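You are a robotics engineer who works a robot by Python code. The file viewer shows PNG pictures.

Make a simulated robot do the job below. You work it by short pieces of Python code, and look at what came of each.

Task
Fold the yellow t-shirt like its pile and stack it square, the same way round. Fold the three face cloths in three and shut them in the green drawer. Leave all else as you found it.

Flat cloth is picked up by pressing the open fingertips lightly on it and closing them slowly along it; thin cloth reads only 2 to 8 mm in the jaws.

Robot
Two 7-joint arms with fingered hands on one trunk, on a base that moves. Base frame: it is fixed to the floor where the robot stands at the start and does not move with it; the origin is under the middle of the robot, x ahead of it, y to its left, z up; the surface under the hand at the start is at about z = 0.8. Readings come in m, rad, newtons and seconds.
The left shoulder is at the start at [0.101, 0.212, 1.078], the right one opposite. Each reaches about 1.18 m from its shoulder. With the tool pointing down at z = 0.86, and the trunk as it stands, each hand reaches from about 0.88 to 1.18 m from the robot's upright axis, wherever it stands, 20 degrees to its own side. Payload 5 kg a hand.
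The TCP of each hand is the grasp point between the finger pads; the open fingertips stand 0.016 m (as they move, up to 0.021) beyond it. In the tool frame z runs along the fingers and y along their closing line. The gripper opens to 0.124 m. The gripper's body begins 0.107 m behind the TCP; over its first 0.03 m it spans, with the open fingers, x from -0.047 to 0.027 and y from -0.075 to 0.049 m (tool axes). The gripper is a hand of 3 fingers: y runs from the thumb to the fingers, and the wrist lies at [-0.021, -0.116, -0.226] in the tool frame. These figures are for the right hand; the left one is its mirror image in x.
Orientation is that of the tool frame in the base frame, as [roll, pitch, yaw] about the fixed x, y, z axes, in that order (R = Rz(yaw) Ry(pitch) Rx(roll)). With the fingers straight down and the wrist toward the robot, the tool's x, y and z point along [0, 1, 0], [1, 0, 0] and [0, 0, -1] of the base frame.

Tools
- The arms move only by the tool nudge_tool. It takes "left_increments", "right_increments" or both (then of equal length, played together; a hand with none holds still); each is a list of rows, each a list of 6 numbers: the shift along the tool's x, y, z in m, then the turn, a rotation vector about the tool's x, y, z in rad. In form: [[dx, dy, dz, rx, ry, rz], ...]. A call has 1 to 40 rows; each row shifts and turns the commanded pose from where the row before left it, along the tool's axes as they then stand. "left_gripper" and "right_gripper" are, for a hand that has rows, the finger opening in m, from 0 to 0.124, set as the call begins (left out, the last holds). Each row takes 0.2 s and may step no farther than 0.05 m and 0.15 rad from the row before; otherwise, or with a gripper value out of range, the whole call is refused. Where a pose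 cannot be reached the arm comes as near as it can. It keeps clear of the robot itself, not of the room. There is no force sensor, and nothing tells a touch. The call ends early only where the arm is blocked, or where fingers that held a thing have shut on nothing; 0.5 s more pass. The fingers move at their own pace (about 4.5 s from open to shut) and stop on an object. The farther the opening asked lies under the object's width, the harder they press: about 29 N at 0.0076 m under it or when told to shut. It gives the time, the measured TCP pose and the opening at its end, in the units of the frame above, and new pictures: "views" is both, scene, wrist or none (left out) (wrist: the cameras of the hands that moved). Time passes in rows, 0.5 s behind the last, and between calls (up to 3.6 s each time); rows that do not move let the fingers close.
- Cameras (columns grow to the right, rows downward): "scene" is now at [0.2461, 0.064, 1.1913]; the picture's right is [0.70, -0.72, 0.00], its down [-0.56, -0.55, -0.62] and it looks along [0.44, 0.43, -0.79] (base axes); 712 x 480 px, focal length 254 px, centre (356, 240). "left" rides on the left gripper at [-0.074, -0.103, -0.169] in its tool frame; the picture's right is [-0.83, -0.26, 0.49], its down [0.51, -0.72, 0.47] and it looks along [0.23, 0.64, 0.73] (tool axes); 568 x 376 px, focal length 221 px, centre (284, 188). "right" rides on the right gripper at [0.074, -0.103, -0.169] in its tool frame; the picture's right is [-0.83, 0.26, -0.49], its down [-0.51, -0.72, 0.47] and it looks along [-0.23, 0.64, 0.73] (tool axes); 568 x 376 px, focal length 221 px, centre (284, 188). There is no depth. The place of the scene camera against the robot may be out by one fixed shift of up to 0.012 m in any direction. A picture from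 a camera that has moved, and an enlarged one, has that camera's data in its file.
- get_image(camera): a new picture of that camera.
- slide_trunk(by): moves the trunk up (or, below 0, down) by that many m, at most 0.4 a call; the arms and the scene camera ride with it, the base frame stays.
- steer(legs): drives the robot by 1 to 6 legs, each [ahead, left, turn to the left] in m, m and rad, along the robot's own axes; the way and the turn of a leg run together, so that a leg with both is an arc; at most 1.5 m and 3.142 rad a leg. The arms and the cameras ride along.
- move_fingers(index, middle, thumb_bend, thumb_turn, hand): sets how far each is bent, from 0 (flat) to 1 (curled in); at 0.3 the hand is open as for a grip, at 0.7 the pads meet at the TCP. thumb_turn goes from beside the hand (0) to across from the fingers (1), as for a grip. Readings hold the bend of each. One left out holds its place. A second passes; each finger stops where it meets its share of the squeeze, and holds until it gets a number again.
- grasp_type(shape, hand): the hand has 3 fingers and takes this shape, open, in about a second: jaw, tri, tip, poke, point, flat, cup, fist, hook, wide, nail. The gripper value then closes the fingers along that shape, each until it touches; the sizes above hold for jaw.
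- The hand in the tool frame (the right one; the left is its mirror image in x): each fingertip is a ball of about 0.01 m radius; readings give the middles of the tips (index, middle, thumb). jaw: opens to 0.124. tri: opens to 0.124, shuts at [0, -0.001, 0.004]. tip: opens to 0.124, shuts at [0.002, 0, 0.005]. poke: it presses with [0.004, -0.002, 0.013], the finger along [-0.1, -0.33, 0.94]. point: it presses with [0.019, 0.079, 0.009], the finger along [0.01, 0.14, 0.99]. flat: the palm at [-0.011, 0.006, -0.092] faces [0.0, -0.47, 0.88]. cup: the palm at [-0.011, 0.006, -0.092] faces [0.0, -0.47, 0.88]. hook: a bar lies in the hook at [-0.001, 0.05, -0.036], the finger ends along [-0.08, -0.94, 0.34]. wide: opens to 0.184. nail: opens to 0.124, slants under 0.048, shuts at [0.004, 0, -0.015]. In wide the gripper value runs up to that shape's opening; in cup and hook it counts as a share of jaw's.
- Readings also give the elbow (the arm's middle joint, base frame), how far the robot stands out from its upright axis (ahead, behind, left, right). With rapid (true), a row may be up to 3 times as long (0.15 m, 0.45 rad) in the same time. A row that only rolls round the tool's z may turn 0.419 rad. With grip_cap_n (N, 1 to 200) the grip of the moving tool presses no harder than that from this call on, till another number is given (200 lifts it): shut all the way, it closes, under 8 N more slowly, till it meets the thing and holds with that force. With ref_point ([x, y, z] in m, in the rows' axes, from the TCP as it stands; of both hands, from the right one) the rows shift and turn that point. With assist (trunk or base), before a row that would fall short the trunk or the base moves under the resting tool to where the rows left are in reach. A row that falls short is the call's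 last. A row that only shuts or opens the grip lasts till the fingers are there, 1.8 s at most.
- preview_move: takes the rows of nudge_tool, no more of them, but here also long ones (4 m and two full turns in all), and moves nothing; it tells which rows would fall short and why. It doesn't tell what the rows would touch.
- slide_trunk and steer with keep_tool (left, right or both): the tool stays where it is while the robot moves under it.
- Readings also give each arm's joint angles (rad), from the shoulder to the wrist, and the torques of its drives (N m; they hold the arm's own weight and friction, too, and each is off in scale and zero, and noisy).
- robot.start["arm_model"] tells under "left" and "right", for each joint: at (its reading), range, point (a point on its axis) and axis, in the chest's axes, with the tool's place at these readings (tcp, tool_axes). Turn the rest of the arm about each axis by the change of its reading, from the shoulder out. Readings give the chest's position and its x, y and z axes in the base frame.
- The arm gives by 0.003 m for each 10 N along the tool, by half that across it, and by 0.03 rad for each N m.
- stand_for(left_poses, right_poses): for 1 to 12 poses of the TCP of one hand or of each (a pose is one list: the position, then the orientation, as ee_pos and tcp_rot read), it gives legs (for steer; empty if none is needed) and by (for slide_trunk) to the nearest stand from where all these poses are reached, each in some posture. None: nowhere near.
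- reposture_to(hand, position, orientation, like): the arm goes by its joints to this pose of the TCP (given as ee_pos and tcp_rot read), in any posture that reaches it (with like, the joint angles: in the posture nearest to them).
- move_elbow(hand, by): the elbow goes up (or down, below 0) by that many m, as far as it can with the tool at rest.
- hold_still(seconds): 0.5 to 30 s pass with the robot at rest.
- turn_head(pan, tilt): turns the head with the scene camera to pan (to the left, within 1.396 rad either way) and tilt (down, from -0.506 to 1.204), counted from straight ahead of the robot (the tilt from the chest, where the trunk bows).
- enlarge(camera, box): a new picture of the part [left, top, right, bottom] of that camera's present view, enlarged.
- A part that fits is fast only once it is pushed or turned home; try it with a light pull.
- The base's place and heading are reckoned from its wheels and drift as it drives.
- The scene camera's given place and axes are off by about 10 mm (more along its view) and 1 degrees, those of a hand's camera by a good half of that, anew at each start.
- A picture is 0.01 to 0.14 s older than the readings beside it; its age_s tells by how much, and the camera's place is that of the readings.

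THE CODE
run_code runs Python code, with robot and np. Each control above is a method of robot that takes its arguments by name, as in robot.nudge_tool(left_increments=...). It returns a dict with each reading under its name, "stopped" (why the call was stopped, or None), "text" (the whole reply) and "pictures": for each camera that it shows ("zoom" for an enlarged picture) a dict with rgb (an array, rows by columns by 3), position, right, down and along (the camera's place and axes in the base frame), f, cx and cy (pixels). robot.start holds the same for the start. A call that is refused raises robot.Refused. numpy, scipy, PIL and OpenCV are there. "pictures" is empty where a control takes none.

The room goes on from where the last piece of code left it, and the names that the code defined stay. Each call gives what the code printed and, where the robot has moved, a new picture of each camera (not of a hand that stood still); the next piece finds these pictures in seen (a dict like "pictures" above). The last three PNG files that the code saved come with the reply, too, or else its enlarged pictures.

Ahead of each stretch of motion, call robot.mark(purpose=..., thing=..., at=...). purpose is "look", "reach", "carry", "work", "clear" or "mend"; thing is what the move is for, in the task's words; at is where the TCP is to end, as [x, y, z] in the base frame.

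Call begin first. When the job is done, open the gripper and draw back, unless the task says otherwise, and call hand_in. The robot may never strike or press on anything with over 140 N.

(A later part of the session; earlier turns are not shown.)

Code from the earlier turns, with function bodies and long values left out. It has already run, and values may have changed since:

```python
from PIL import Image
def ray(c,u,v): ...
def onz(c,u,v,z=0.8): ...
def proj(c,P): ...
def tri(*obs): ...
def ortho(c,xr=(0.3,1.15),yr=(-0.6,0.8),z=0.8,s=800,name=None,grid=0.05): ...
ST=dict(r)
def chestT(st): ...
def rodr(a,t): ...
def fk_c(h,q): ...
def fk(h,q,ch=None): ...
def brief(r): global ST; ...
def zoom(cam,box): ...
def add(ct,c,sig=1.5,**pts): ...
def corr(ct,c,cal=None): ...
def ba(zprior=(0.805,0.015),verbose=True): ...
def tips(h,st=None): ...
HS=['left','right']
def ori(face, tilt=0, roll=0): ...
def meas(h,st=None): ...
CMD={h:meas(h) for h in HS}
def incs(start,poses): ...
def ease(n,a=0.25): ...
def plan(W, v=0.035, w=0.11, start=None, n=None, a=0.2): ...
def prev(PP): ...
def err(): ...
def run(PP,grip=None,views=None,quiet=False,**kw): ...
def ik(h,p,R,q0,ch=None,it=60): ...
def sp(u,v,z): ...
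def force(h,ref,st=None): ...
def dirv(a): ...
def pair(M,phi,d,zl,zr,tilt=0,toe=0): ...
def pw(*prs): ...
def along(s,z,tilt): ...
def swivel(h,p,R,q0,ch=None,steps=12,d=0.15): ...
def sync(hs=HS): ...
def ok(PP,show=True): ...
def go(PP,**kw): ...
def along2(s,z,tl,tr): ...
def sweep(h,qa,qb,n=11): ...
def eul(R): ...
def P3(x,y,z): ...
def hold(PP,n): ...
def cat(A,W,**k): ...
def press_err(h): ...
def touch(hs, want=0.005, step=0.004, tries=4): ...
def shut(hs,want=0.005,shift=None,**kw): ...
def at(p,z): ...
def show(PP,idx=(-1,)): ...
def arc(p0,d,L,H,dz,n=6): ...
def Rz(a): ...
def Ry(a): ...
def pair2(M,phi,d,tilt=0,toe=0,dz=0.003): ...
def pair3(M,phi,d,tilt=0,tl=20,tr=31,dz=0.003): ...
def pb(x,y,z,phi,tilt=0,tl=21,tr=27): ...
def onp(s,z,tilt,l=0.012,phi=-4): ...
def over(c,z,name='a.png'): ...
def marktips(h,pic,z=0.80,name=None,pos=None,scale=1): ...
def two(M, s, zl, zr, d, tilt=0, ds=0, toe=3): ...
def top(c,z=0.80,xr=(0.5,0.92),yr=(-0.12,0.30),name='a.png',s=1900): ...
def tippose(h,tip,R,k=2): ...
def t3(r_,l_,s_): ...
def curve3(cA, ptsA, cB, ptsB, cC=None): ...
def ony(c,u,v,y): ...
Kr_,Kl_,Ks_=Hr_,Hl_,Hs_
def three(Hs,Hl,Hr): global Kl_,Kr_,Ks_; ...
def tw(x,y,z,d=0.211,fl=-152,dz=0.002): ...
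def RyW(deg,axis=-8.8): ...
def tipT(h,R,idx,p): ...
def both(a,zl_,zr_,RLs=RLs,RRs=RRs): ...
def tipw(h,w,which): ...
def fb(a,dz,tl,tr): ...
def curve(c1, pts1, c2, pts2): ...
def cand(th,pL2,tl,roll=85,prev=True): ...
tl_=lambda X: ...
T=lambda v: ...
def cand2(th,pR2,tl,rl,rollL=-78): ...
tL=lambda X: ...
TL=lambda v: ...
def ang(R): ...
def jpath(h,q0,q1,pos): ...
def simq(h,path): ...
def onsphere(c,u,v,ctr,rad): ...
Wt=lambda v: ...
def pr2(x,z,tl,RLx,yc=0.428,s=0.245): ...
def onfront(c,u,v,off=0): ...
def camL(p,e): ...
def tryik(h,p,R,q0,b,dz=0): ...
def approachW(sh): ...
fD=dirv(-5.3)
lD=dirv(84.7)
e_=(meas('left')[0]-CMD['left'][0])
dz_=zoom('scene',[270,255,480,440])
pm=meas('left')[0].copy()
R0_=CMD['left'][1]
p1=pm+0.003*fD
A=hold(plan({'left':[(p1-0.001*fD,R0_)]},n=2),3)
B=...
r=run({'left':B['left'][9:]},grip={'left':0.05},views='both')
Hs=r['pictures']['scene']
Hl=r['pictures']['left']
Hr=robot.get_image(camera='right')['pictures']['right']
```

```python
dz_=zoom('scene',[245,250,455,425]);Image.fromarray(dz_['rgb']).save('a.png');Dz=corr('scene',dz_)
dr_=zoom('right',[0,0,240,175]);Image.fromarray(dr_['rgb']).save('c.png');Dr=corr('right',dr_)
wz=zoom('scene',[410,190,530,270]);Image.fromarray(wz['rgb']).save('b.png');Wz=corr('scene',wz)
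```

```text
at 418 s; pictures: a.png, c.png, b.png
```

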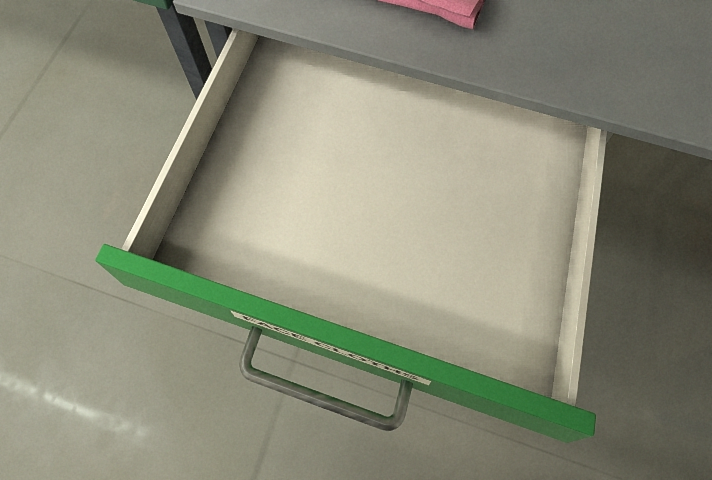

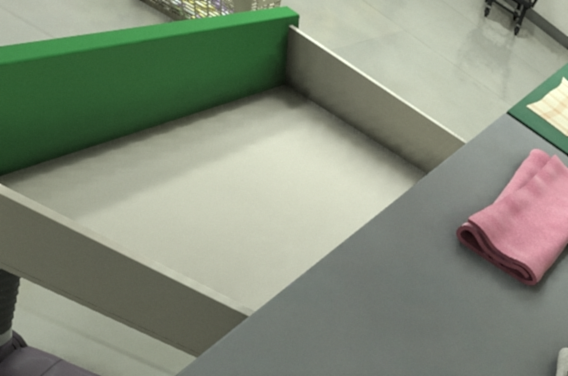

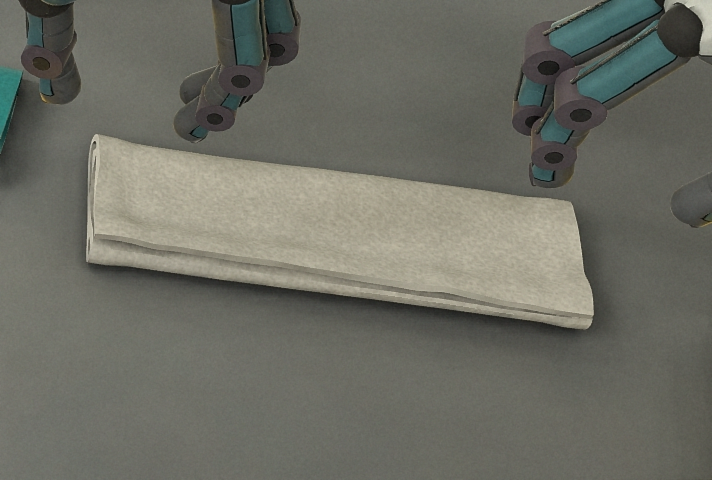

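```python
def both2(o1,o2,n):
    X,e=tri(o1,o2);print(n,X.round(4),e);return X
FT_=both2((Dz,104,244),(Dr,299,15),'front top inner L')
SW=both2((Dz,127,250),(Dr,289,26),'left wall top at front')
def online(c,u,v,P0,dirn):
    p,d=ray(c,u,v);A=np.array([d,-np.array(dirn)]).T;t=np.linalg.lstsq(A,P0-p,rcond=None)[0];return P0+t[1]*np.array(dirn)
print('floor corner from R',online(Dr,284,85,SW,[0,0,1.]))
def onplane(c,u,v,P0,n):
    p,d=ray(c,u,v);return p+d*((P0-p)@n)/(d@n)
for uv in[(157,258),(210,140),(258,36)]: print('floor/left wall S',onplane(Dz,*uv,SW,lD).round(4))
for uv in[(284,85),(360,135),(427,173)]: print('floor/left wall R',onplane(Dr,*uv,SW,lD).round(4))
for n,uv,z in[('left wall top rear',(237,31),SW[2]),('right wall top front in',(568,402),SW[2]),('right wall top rear in',(601,130),SW[2]),('front top inner R',(595,413),FT_[2]),('table edge',(400,65),0.795),('handle L',(243,372),0.688),('handle R',(398,428),0.688)]:
    X=onz(Dz,*uv,z);print(n,X.round(4),round((X-SW)@fD,3),round((X-SW)@lD,3))
print('white S',[onz(Wz,*uv,z).round(4).tolist() for uv,z in[((87,262),0.80),((95,137),0.812),((572,203),0.812),((591,326),0.803)]])
print('white L',onz(Kl_,682/2,514/2,0.803).round(4),onz(Kl_,620/2,558/2,0.803).round(4))
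print('white R',onz(Kr_,468/2,627/2,0.808).round(4),onz(Kr_,595/2,650/2,0.806).round(4),onz(Kr_,530/2,636/2,0.806).round(4))
```

```text
front top inner L [0.1812 0.666  0.7396] [0.0077, 0.0077]
left wall top at front [0.1815 0.643  0.7305] [0.0085, 0.0085]
floor corner from R [0.18148056 0.64295127 0.64593504]
floor/left wall S [0.2028 0.641  0.6528]
floor/left wall S [0.3499 0.6273 0.6598]
floor/left wall S [0.5091 0.6126 0.6625]
floor/left wall R [0.1701 0.644  0.6427]
floor/left wall R [0.2825 0.6336 0.6397]
floor/left wall R [0.3884 0.6238 0.6463]
left wall top rear [0.4722 0.6203 0.7305] 0.292 0.004
right wall top front in [0.1422 0.1877 0.7305] 0.003 -0.457
right wall top rear in [0.4269 0.1588 0.7305] 0.289 -0.459
front top inner R [0.1371 0.1651 0.7396] -0.0 -0.48
table edge [0.4289 0.4012 0.795 ] 0.269 -0.218
handle L [0.109  0.5018 0.688 ] -0.059 -0.147
handle R [0.0934 0.3396 0.688 ] -0.06 -0.31
white S [[0.6237, 0.2281, 0.8], [0.7143, 0.2293, 0.812], [0.7173, -0.0519, 0.812], [0.6318, -0.054, 0.803]]
white L [0.618  0.2262 0.803 ] [0.6667 0.2283 0.803 ]
white R [ 0.6291 -0.0586  0.808 ] [ 0.724  -0.0551  0.806 ] [ 0.6728 -0.0555  0.806 ]
at 418 s; pictures: none, as the robot has not moved
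```

```python
def endposes(EL,ER,w=0.045,roll=0,inset=0.004):
    EL=np.array([*EL,0.]);ER=np.array([*ER,0.]);u=(ER-EL)/np.linalg.norm(ER-EL);face=np.degrees(np.arctan2(u[1],u[0]))
    d=inset+w/2+0.0105
    return EL+d*u,ER-d*u,u,ori(face,-1.0,roll),ori(face+180,-1.0,-roll)
gL,gR,u,RL,RR=endposes((0.666,0.228),(0.675,-0.0555))
PP=plan({'left':[(at(gL,0.865),RL),(at(gL,0.835),RL)],'right':[(at(gR,0.872),RR),(at(gR,0.839),RR)]},v=0.025);show(PP)
r=go(PP,grip={'left':0.045,'right':0.045},views='both')
P=r['pictures'];three(P['scene'],P['left'],P['right'])
marktips('left',P['left'],0.81,'b.png');marktips('right',P['right'],0.814,'c.png')
wz=zoom('scene',[410,190,530,270]);Image.fromarray(wz['rgb']).save('a.png')
```

```text
left 6 [ 1.39  0.13 -1.45  0.87  1.75 -0.95 -1.01] 0.0001 elb [0.35 0.57 1.17] wr [0.68 0.3  1.06]
right 6 [ 1.37  0.65 -1.36  0.77  2.03 -1.3  -1.68] 0.0001 elb [ 0.27 -0.14  1.2 ] wr [ 0.7  -0.13  1.07]
t 419.6 stopped None
left [0.667, 0.1913, 0.8349] [-3.126, -0.002, 0.032] w 0.0457 q [1.384, 0.127, -1.449, 0.866, 1.749, -0.955, -1.011] elb [0.3491, 0.5731, 1.167]
right [0.6737, -0.0185, 0.8385] [-3.128, 0.0, -3.114] w 0.0457 q [1.363, 0.654, -1.354, 0.768, 2.026, -1.302, -1.681] elb [0.2742, -0.139, 1.1939]
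chest [-0.1119, 0.3374, 1.359] [0.9751, -0.0023, -0.2219] base [-0.1181, 0.338, -0.009] trunk [-0.537, 0.026]
left err mm [-0.2  0.3 -0.1] deg [-0.1 -0.1  0. ] tq [70.65, -3.07, 7.07, 5.89, 1.5, 0.95, -0.34] tips [[-0.0087, 0.0315, 0.0052], [0.0161, 0.0323, 0.0056], [-0.0007, -0.0335, 0.0025]]
right err mm [-0.1  0.  -0.5] deg [ 0.2  0.  -0.2] tq [47.29, 8.08, 11.62, 3.61, 0.85, -0.24, 0.19] tips [[0.0081, 0.0315, 0.0054], [-0.0154, 0.0315, 0.0051], [-0.0003, -0.0332, 0.0031]]
at 420 s; pictures: scene, right, left, b.png, c.png, a.png
```

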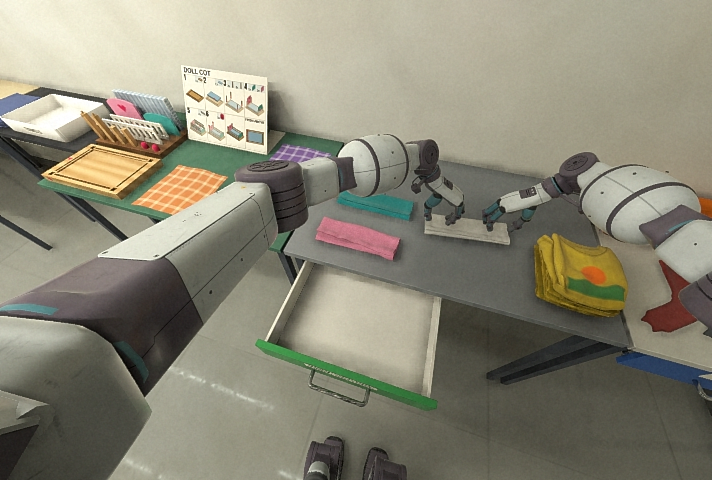

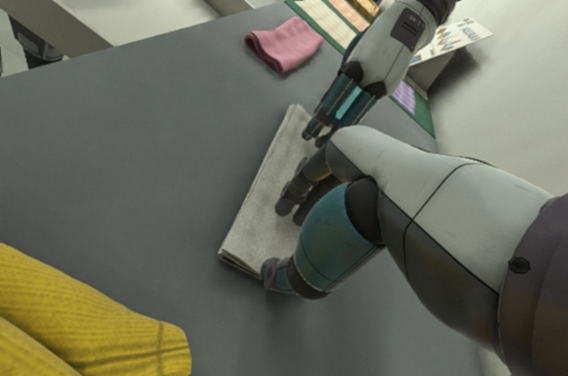

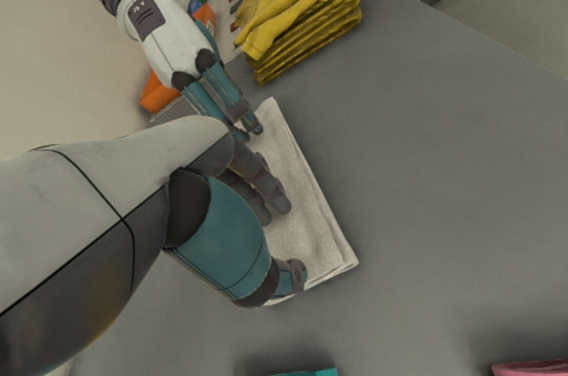

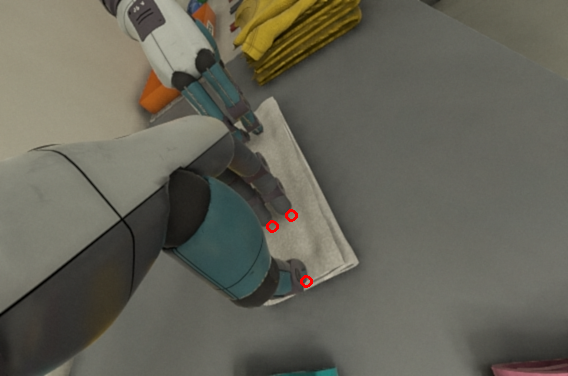

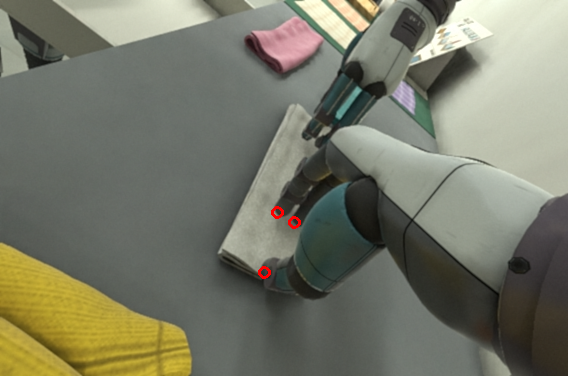

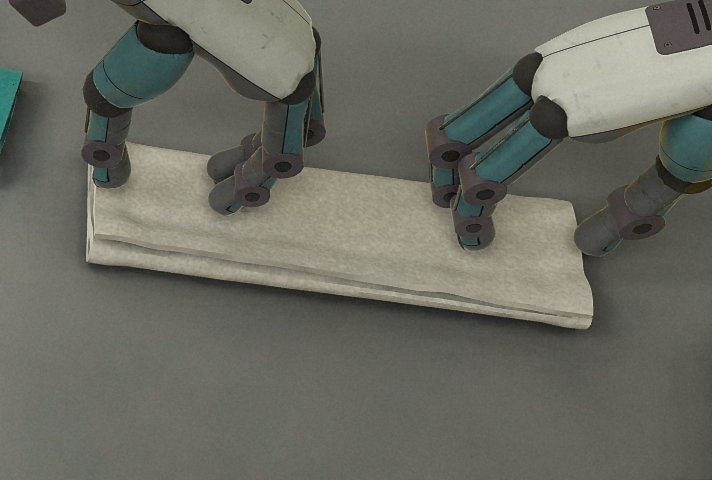

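```python
gR=gR-0.003*u
go(plan({'left':[(at(gL,0.8185),RL)],'right':[(at(gR,0.8225),RR)]},n=3),quiet=True)
touch(HS,step=0.003)
r=shut(HS,want=0.003,shift={'left':0.022*u,'right':-0.022*u})
robot.mark(purpose='carry',thing='white face cloth',at=[0.215,0.415,0.69])
r=go(plan({h:[(CMD[h][0]+[0,0,0.045],CMD[h][1])] for h in HS},v=0.014),views='both')
wz=zoom('scene',[410,180,530,260]);Image.fromarray(wz['rgb']).save('a.png')
```

```text
{'left': (np.float64(0.0038), np.float64(0.8193)), 'right': (np.float64(0.0033), np.float64(0.8228))}
t 427.2 stopped None
left [0.6679, 0.17, 0.8195] [-3.124, -0.004, 0.03] w 0.0124 q [1.365, 0.063, -1.433, 0.777, 1.737, -0.953, -1.044] elb [0.346, 0.542, 1.1589]
right [0.6724, 0.0056, 0.8228] [-3.129, 0.004, -3.114] w 0.0137 q [1.351, 0.634, -1.374, 0.778, 2.033, -1.262, -1.667] elb [0.277, -0.13, 1.1871]
chest [-0.1136, 0.3377, 1.359] [0.9754, -0.0024, -0.2206] base [-0.1181, 0.338, -0.009] trunk [-0.537, 0.026]
left err mm [0.  1.  3.2] deg [ 0.  -0.2 -0.1] tq [63.71, -5.5, 4.23, 5.5, 0.93, 0.91, -0.34] tips [[-0.0083, 0.0234, 0.0042], [0.016, 0.022, 0.0037], [-0.0006, -0.003, 0.0023]]
right err mm [-0.6 -0.9  3. ] deg [ 0.3 -0.2 -0.2] tq [42.86, 5.48, 10.87, 3.68, 0.85, -0.38, -0.11] tips [[0.009, 0.0261, 0.0043], [-0.0163, 0.0257, 0.004], [0.0001, -0.0005, 0.0011]]
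t 429.3 stopped None
left [0.6673, 0.169, 0.8595] [-3.121, -0.002, 0.03] w 0.0124 q [1.414, 0.103, -1.449, 0.876, 1.733, -0.969, -0.96] elb [0.355, 0.5619, 1.1789]
right [0.673, 0.0065, 0.8632] [-3.126, 0.002, -3.113] w 0.0137 q [1.384, 0.681, -1.36, 0.874, 2.011, -1.283, -1.592] elb [0.271, -0.1491, 1.2041]
chest [-0.1116, 0.3372, 1.3587] [0.9748, -0.0023, -0.2229] base [-0.1181, 0.338, -0.009] trunk [-0.537, 0.026]
left err mm [-0.6 -0.  -1.8] deg [ 0.2 -0.1 -0.1] tq [72.03, -3.26, 7.53, 5.91, 1.44, 1.04, -0.28] tips [[-0.0083, 0.0234, 0.0042], [0.016, 0.022, 0.0037], [-0.0006, -0.003, 0.0023]]
right err mm [-0.   0.  -1.6] deg [ 0.1 -0.1 -0.2] tq [47.49, 7.34, 13.48, 5.23, 1.26, -0.29, -0.03] tips [[0.009, 0.0261, 0.0043], [-0.0163, 0.0257, 0.004], [0.0015, 0.0001, 0.0013]]
at 430 s; pictures: scene, right, left, a.png
```

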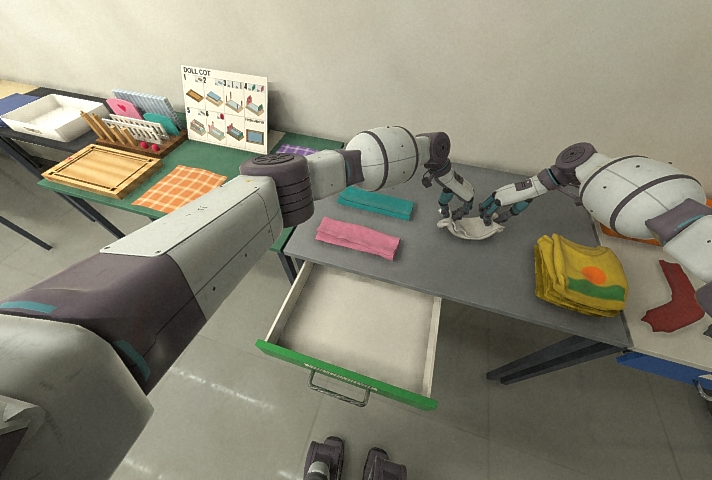

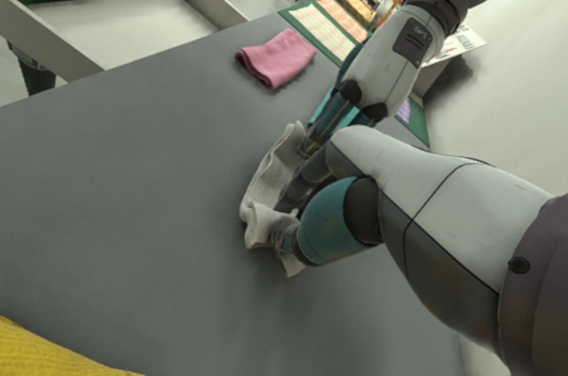

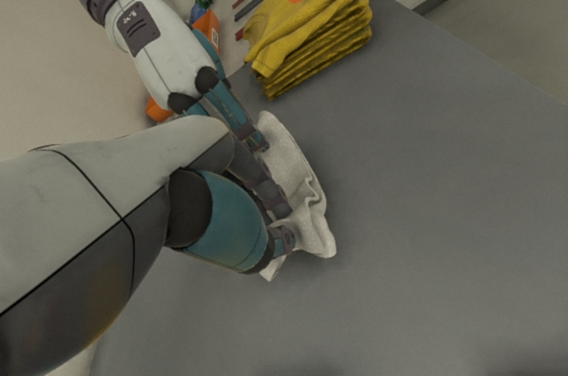

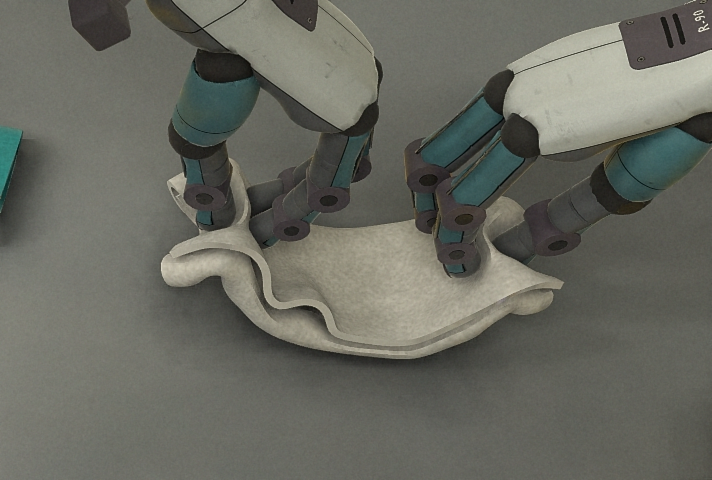

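```python
def pair(c,yaw,s,z,roll=0,tl=-1.0,dzr=0.0035):
    c=np.array([*c,0.]);l=dirv(yaw+90)
    return ((at(c+s/2*l,z),ori(yaw-90,tl,roll)),(at(c-s/2*l,z+dzr),ori(yaw+90,tl,-roll)))
s0=np.linalg.norm((CMD['left'][0]-CMD['right'][0])[:2]);print(s0)
sW=s0+0.024
PP=plan(pw(pair((0.655,0.095),1.5,sW-0.004,0.885),pair((0.50,0.19),-1,sW,0.90),pair((0.33,0.35),-4,sW,0.875),pair((0.235,0.408),-5.3,sW,0.81),pair((0.222,0.411),-5.3,sW,0.745)),v=0.032)
print(len(PP['left']));show(PP,(10,-1))
r=go(PP,views='both')
P=r['pictures'];three(P['scene'],P['left'],P['right'])
```

```text
0.16264282116774964
26
left 10 [ 1.4   0.64 -1.54  1.77  1.56 -0.88 -0.6 ] 0.0 elb [0.28 0.81 1.2 ] wr [0.49 0.42 1.13]
left 25 [ 1.1   1.1  -1.72  2.09  1.35 -0.59 -0.82] 0.0 elb [0.09 0.96 1.19] wr [0.26 0.61 0.97]
right 10 [ 1.33  1.03 -1.45  1.81  1.79 -0.94 -0.98] 0.0 elb [ 0.15 -0.27  1.23] wr [0.48 0.01 1.13]
right 25 [ 1.    0.85 -1.66  2.16  0.77 -0.71 -0.07] 0.0 elb [ 0.14 -0.21  1.11] wr [0.22 0.2  0.98]
t 439.7 stopped None
left [0.2302, 0.5044, 0.7445] [-3.122, -0.002, -0.089] w 0.0123 q [1.112, 1.105, -1.742, 2.091, 1.344, -0.579, -0.808] elb [0.0968, 0.96, 1.194]
right [0.2132, 0.3188, 0.7487] [-3.126, -0.002, 3.051] w 0.0135 q [1.004, 0.85, -1.665, 2.154, 0.773, -0.698, -0.065] elb [0.145, -0.2109, 1.108]
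chest [-0.1117, 0.3372, 1.3587] [0.9749, -0.0023, -0.2227] base [-0.1181, 0.338, -0.009] trunk [-0.537, 0.026]
left err mm [-0.4  0.5 -0.5] deg [ 0.1 -0.1  0.2] tq [31.1, 21.41, 5.59, 10.42, 1.11, 1.05, -0.38] tips [[-0.0083, 0.0234, 0.0042], [0.016, 0.0213, 0.0038], [-0.0006, -0.003, 0.0023]]
right err mm [-0.2  0.7  0.2] deg [0.1 0.1 0.1] tq [22.98, 9.4, 11.12, 13.02, 0.2, 1.13, 0.04] tips [[0.009, 0.0261, 0.0043], [-0.0163, 0.0257, 0.004], [-0.0002, 0.0003, 0.001]]
at 440 s; pictures: scene, right, left, a.png, b.png, c.png
```

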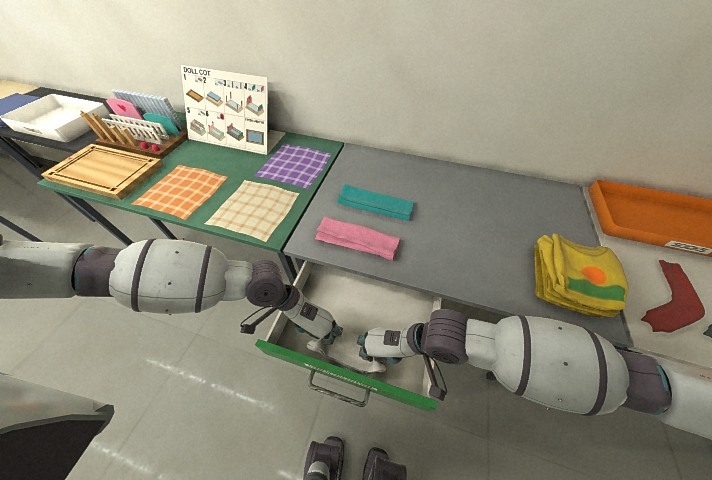

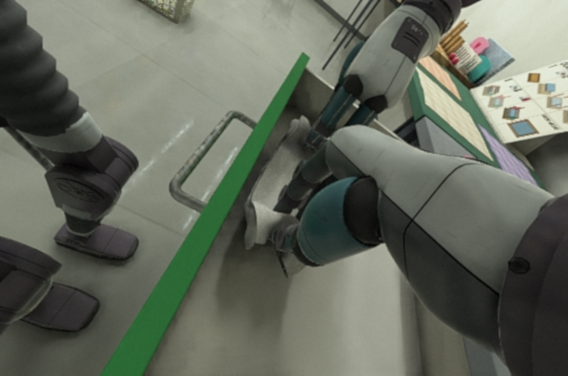

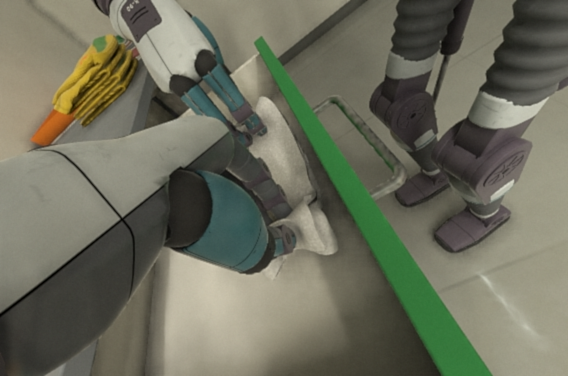

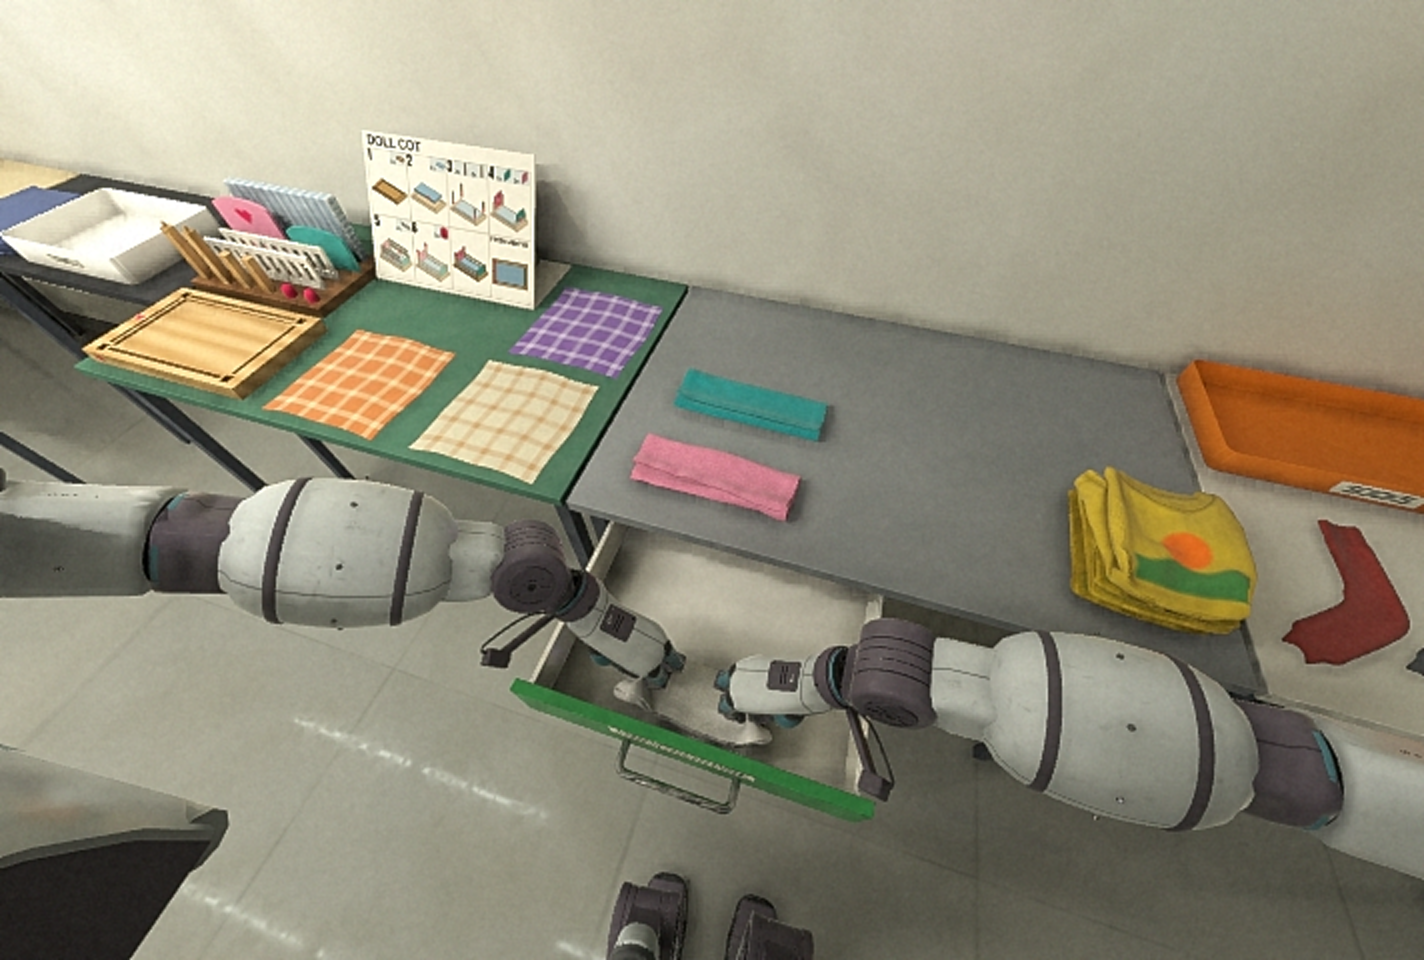

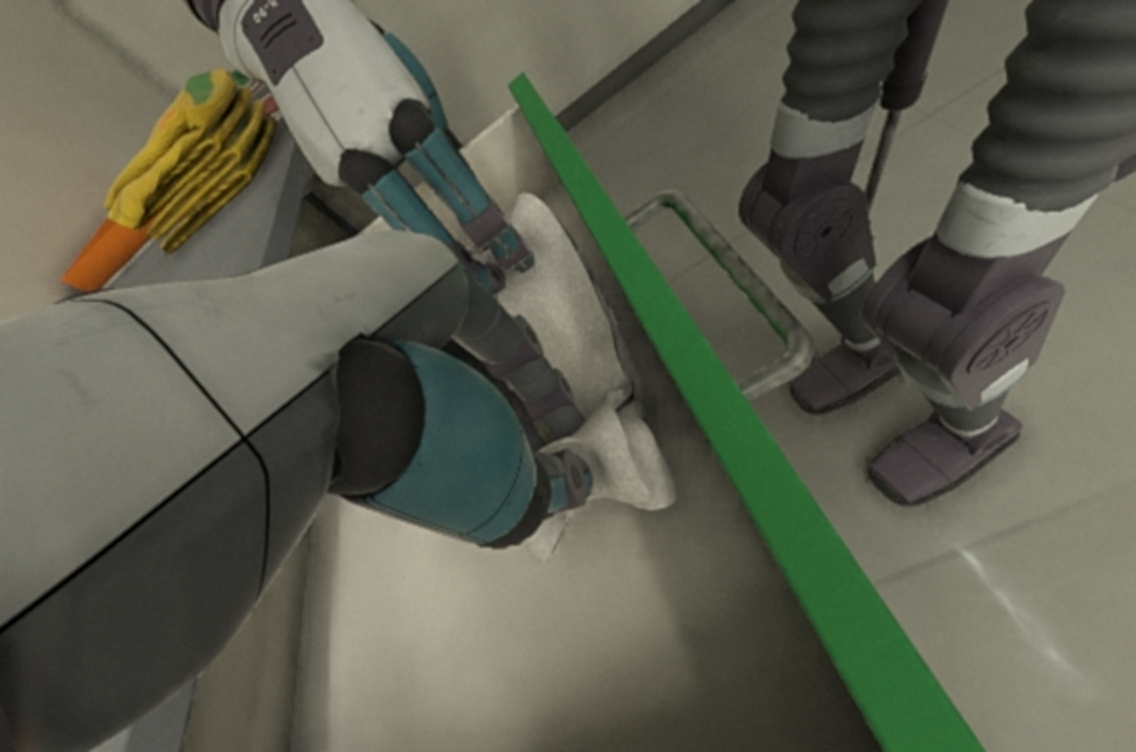

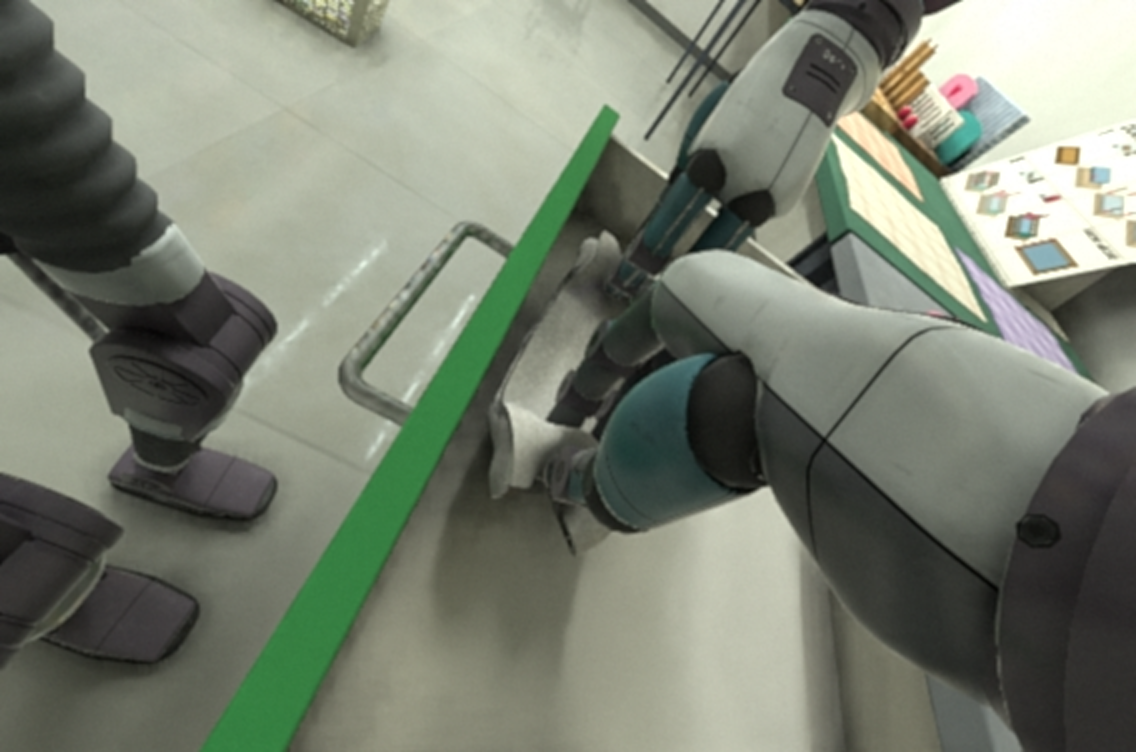

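```python
P={c:robot.get_image(camera=c)['pictures'][c] for c in ['scene','left','right']}
three(P['scene'],P['left'],P['right'])
print(ST.keys())
for h in HS: print(h,tips(h).round(3),ST[h+'_grip_width'])
```

```text
dict_keys(['stopped', 'text', 'time', 'left_ee_pos', 'left_tcp_rot', 'left_grip_width', 'left_shape', 'left_bend', 'left_fingertips', 'left_joint angles', 'left_joint torques', 'left_elbow', 'right_ee_pos', 'right_tcp_rot', 'right_grip_width', 'right_shape', 'right_bend', 'right_fingertips', 'right_joint angles', 'right_joint torques', 'right_elbow', 'trunk travel left (down, up)', 'robot x, y, heading', 'stands out', 'chest position', 'chest axes', 'head pan, tilt', 'pictures', "left joints allow a turn about the tool's z of", "right joints allow a turn about the tool's z of", 'right hand out of reach, approached as far as the arm can'])
left [[0.22  0.482 0.74 ]
 [0.244 0.482 0.74 ]
 [0.23  0.507 0.742]] 0.0123
right [[0.207 0.346 0.744]
 [0.232 0.343 0.744]
 [0.213 0.319 0.748]] 0.0135
at 440 s; pictures: a.png, b.png, c.png
```

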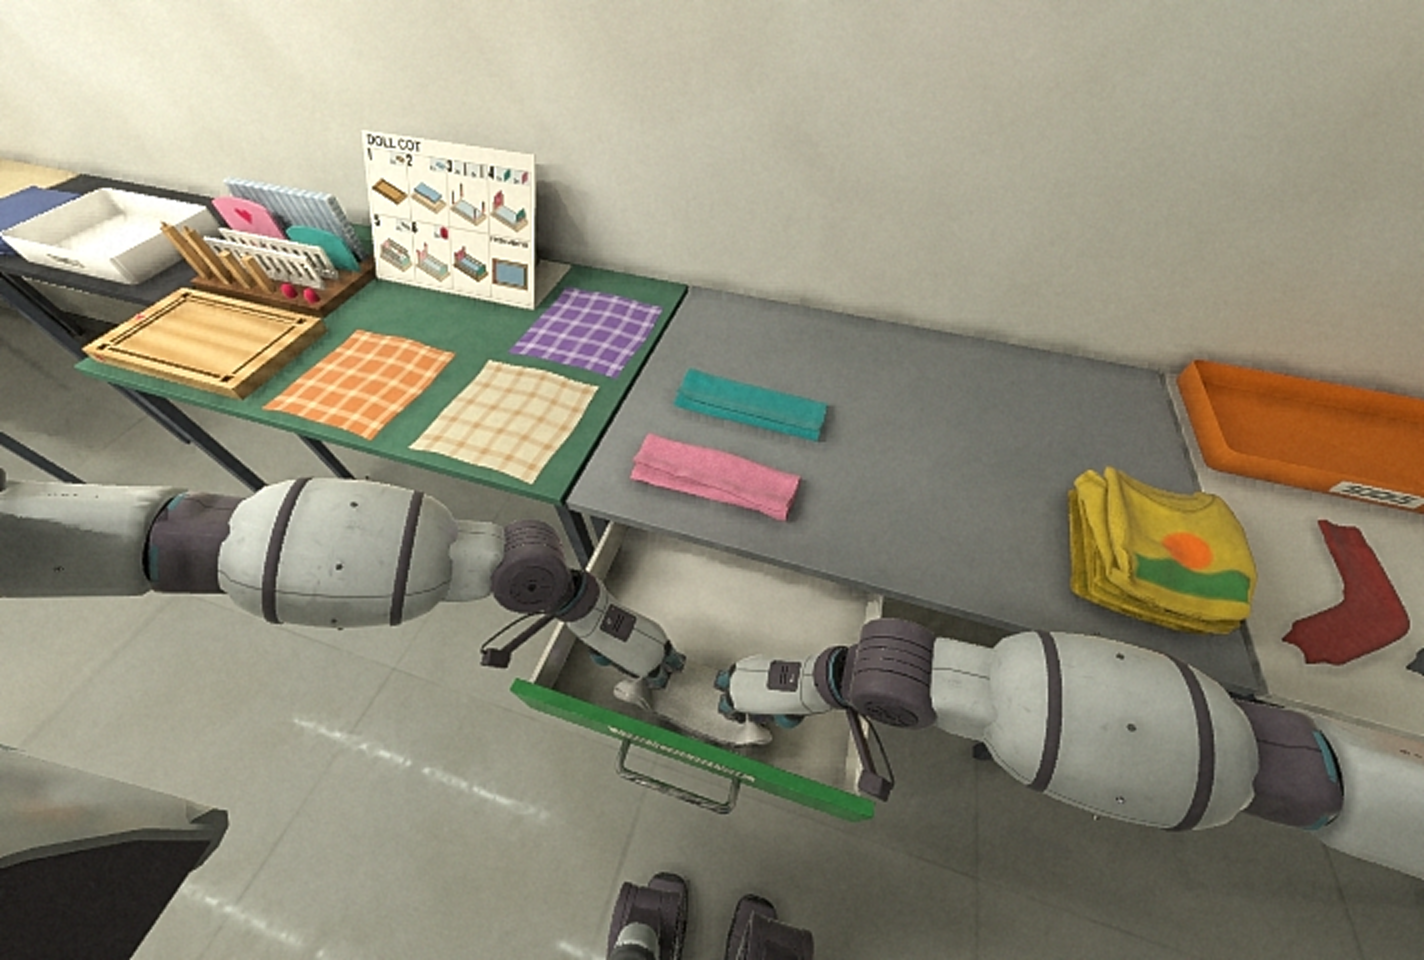

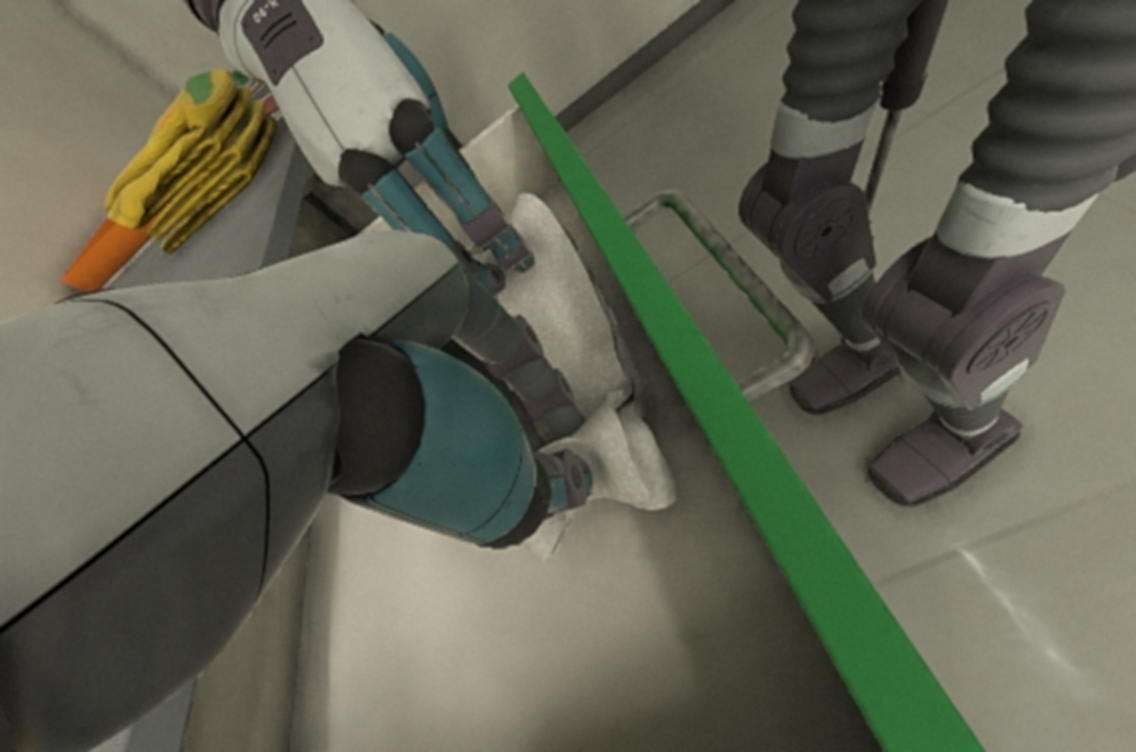

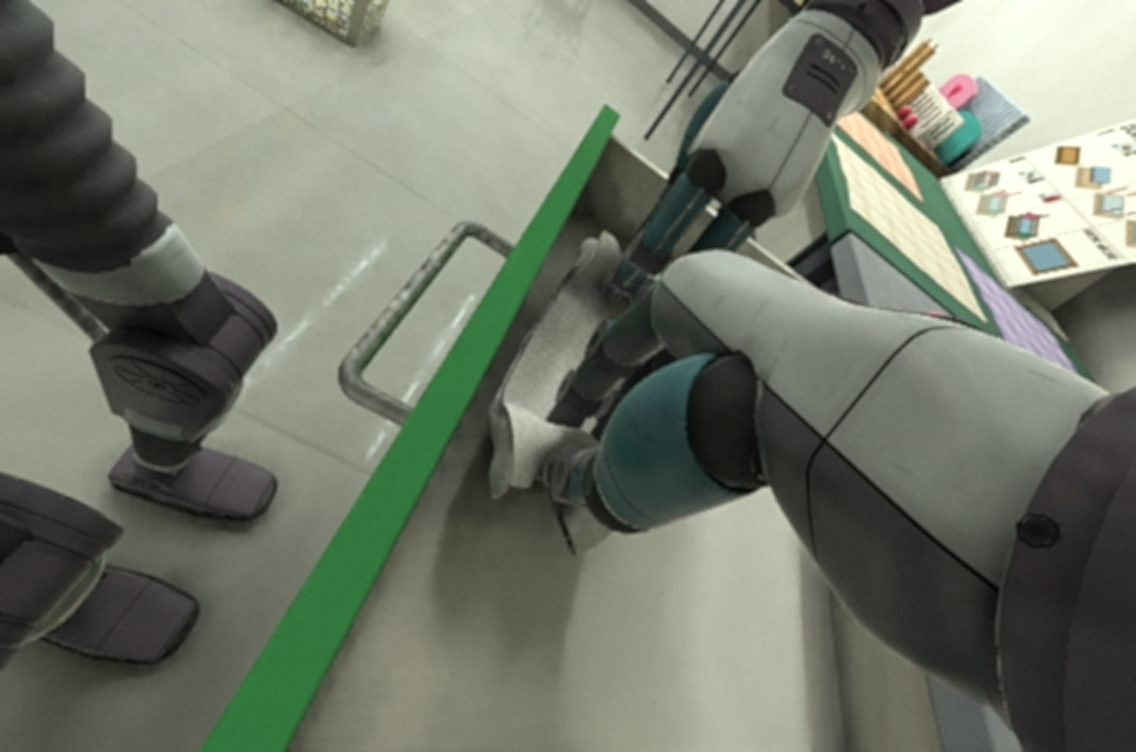

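```python
cW=(0.218,0.411)
robot.mark(purpose='carry',thing='white face cloth into the green drawer',at=[0.218,0.411,0.69])
PP=plan(pw(pair(cW,-5.3,sW,0.697)),v=0.02)
show(PP)
r=go(PP)
touch(HS,step=0.004,tries=3)
P={c:robot.get_image(camera=c)['pictures'][c] for c in ['scene','left','right']}
three(P['scene'],P['left'],P['right'])
```

```text
left 3 [ 1.06  1.05 -1.76  2.    1.35 -0.52 -0.86] 0.0001 elb [0.1  0.95 1.17] wr [0.26 0.61 0.92]
right 3 [ 0.95  0.82 -1.68  2.06  0.73 -0.64 -0.08] 0.0001 elb [ 0.14 -0.2   1.09] wr [0.22 0.2  0.93]
t 441.0 stopped None
left [0.2272, 0.5038, 0.7021] [-3.129, -0.005, -0.089] w 0.0124 q [1.058, 1.063, -1.751, 2.009, 1.351, -0.524, -0.864] elb [0.0999, 0.9489, 1.1729]
right [0.2096, 0.3188, 0.7041] [-3.131, 0.0, 3.051] w 0.0135 q [0.951, 0.822, -1.679, 2.066, 0.744, -0.632, -0.096] elb [0.137, -0.2011, 1.0892]
chest [-0.1128, 0.3371, 1.3592] [0.9754, -0.0022, -0.2206] base [-0.1181, 0.338, -0.009] trunk [-0.537, 0.026]
left err mm [ 0.6 -0.1  5.1] deg [-0.3 -0.3  0.2] tq [22.45, 20.63, 0.94, 5.82, 0.26, -0.11, -0.43] tips [[-0.0083, 0.0234, 0.0042], [0.016, 0.0213, 0.0038], [-0.0006, -0.003, 0.0023]]
right err mm [0.2 0.7 3.6] deg [ 0.4 -0.   0.1] tq [18.09, 7.68, 7.65, 8.74, 0.32, 0.32, 0.04] tips [[0.009, 0.0261, 0.0043], [-0.0163, 0.0257, 0.004], [-0.0002, 0.0003, 0.001]]
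{'left': (np.float64(0.0051), np.float64(0.7021)), 'right': (np.float64(0.0036), np.float64(0.7041))}
at 441 s; pictures: scene, right, left, a.png, b.png, c.png
```

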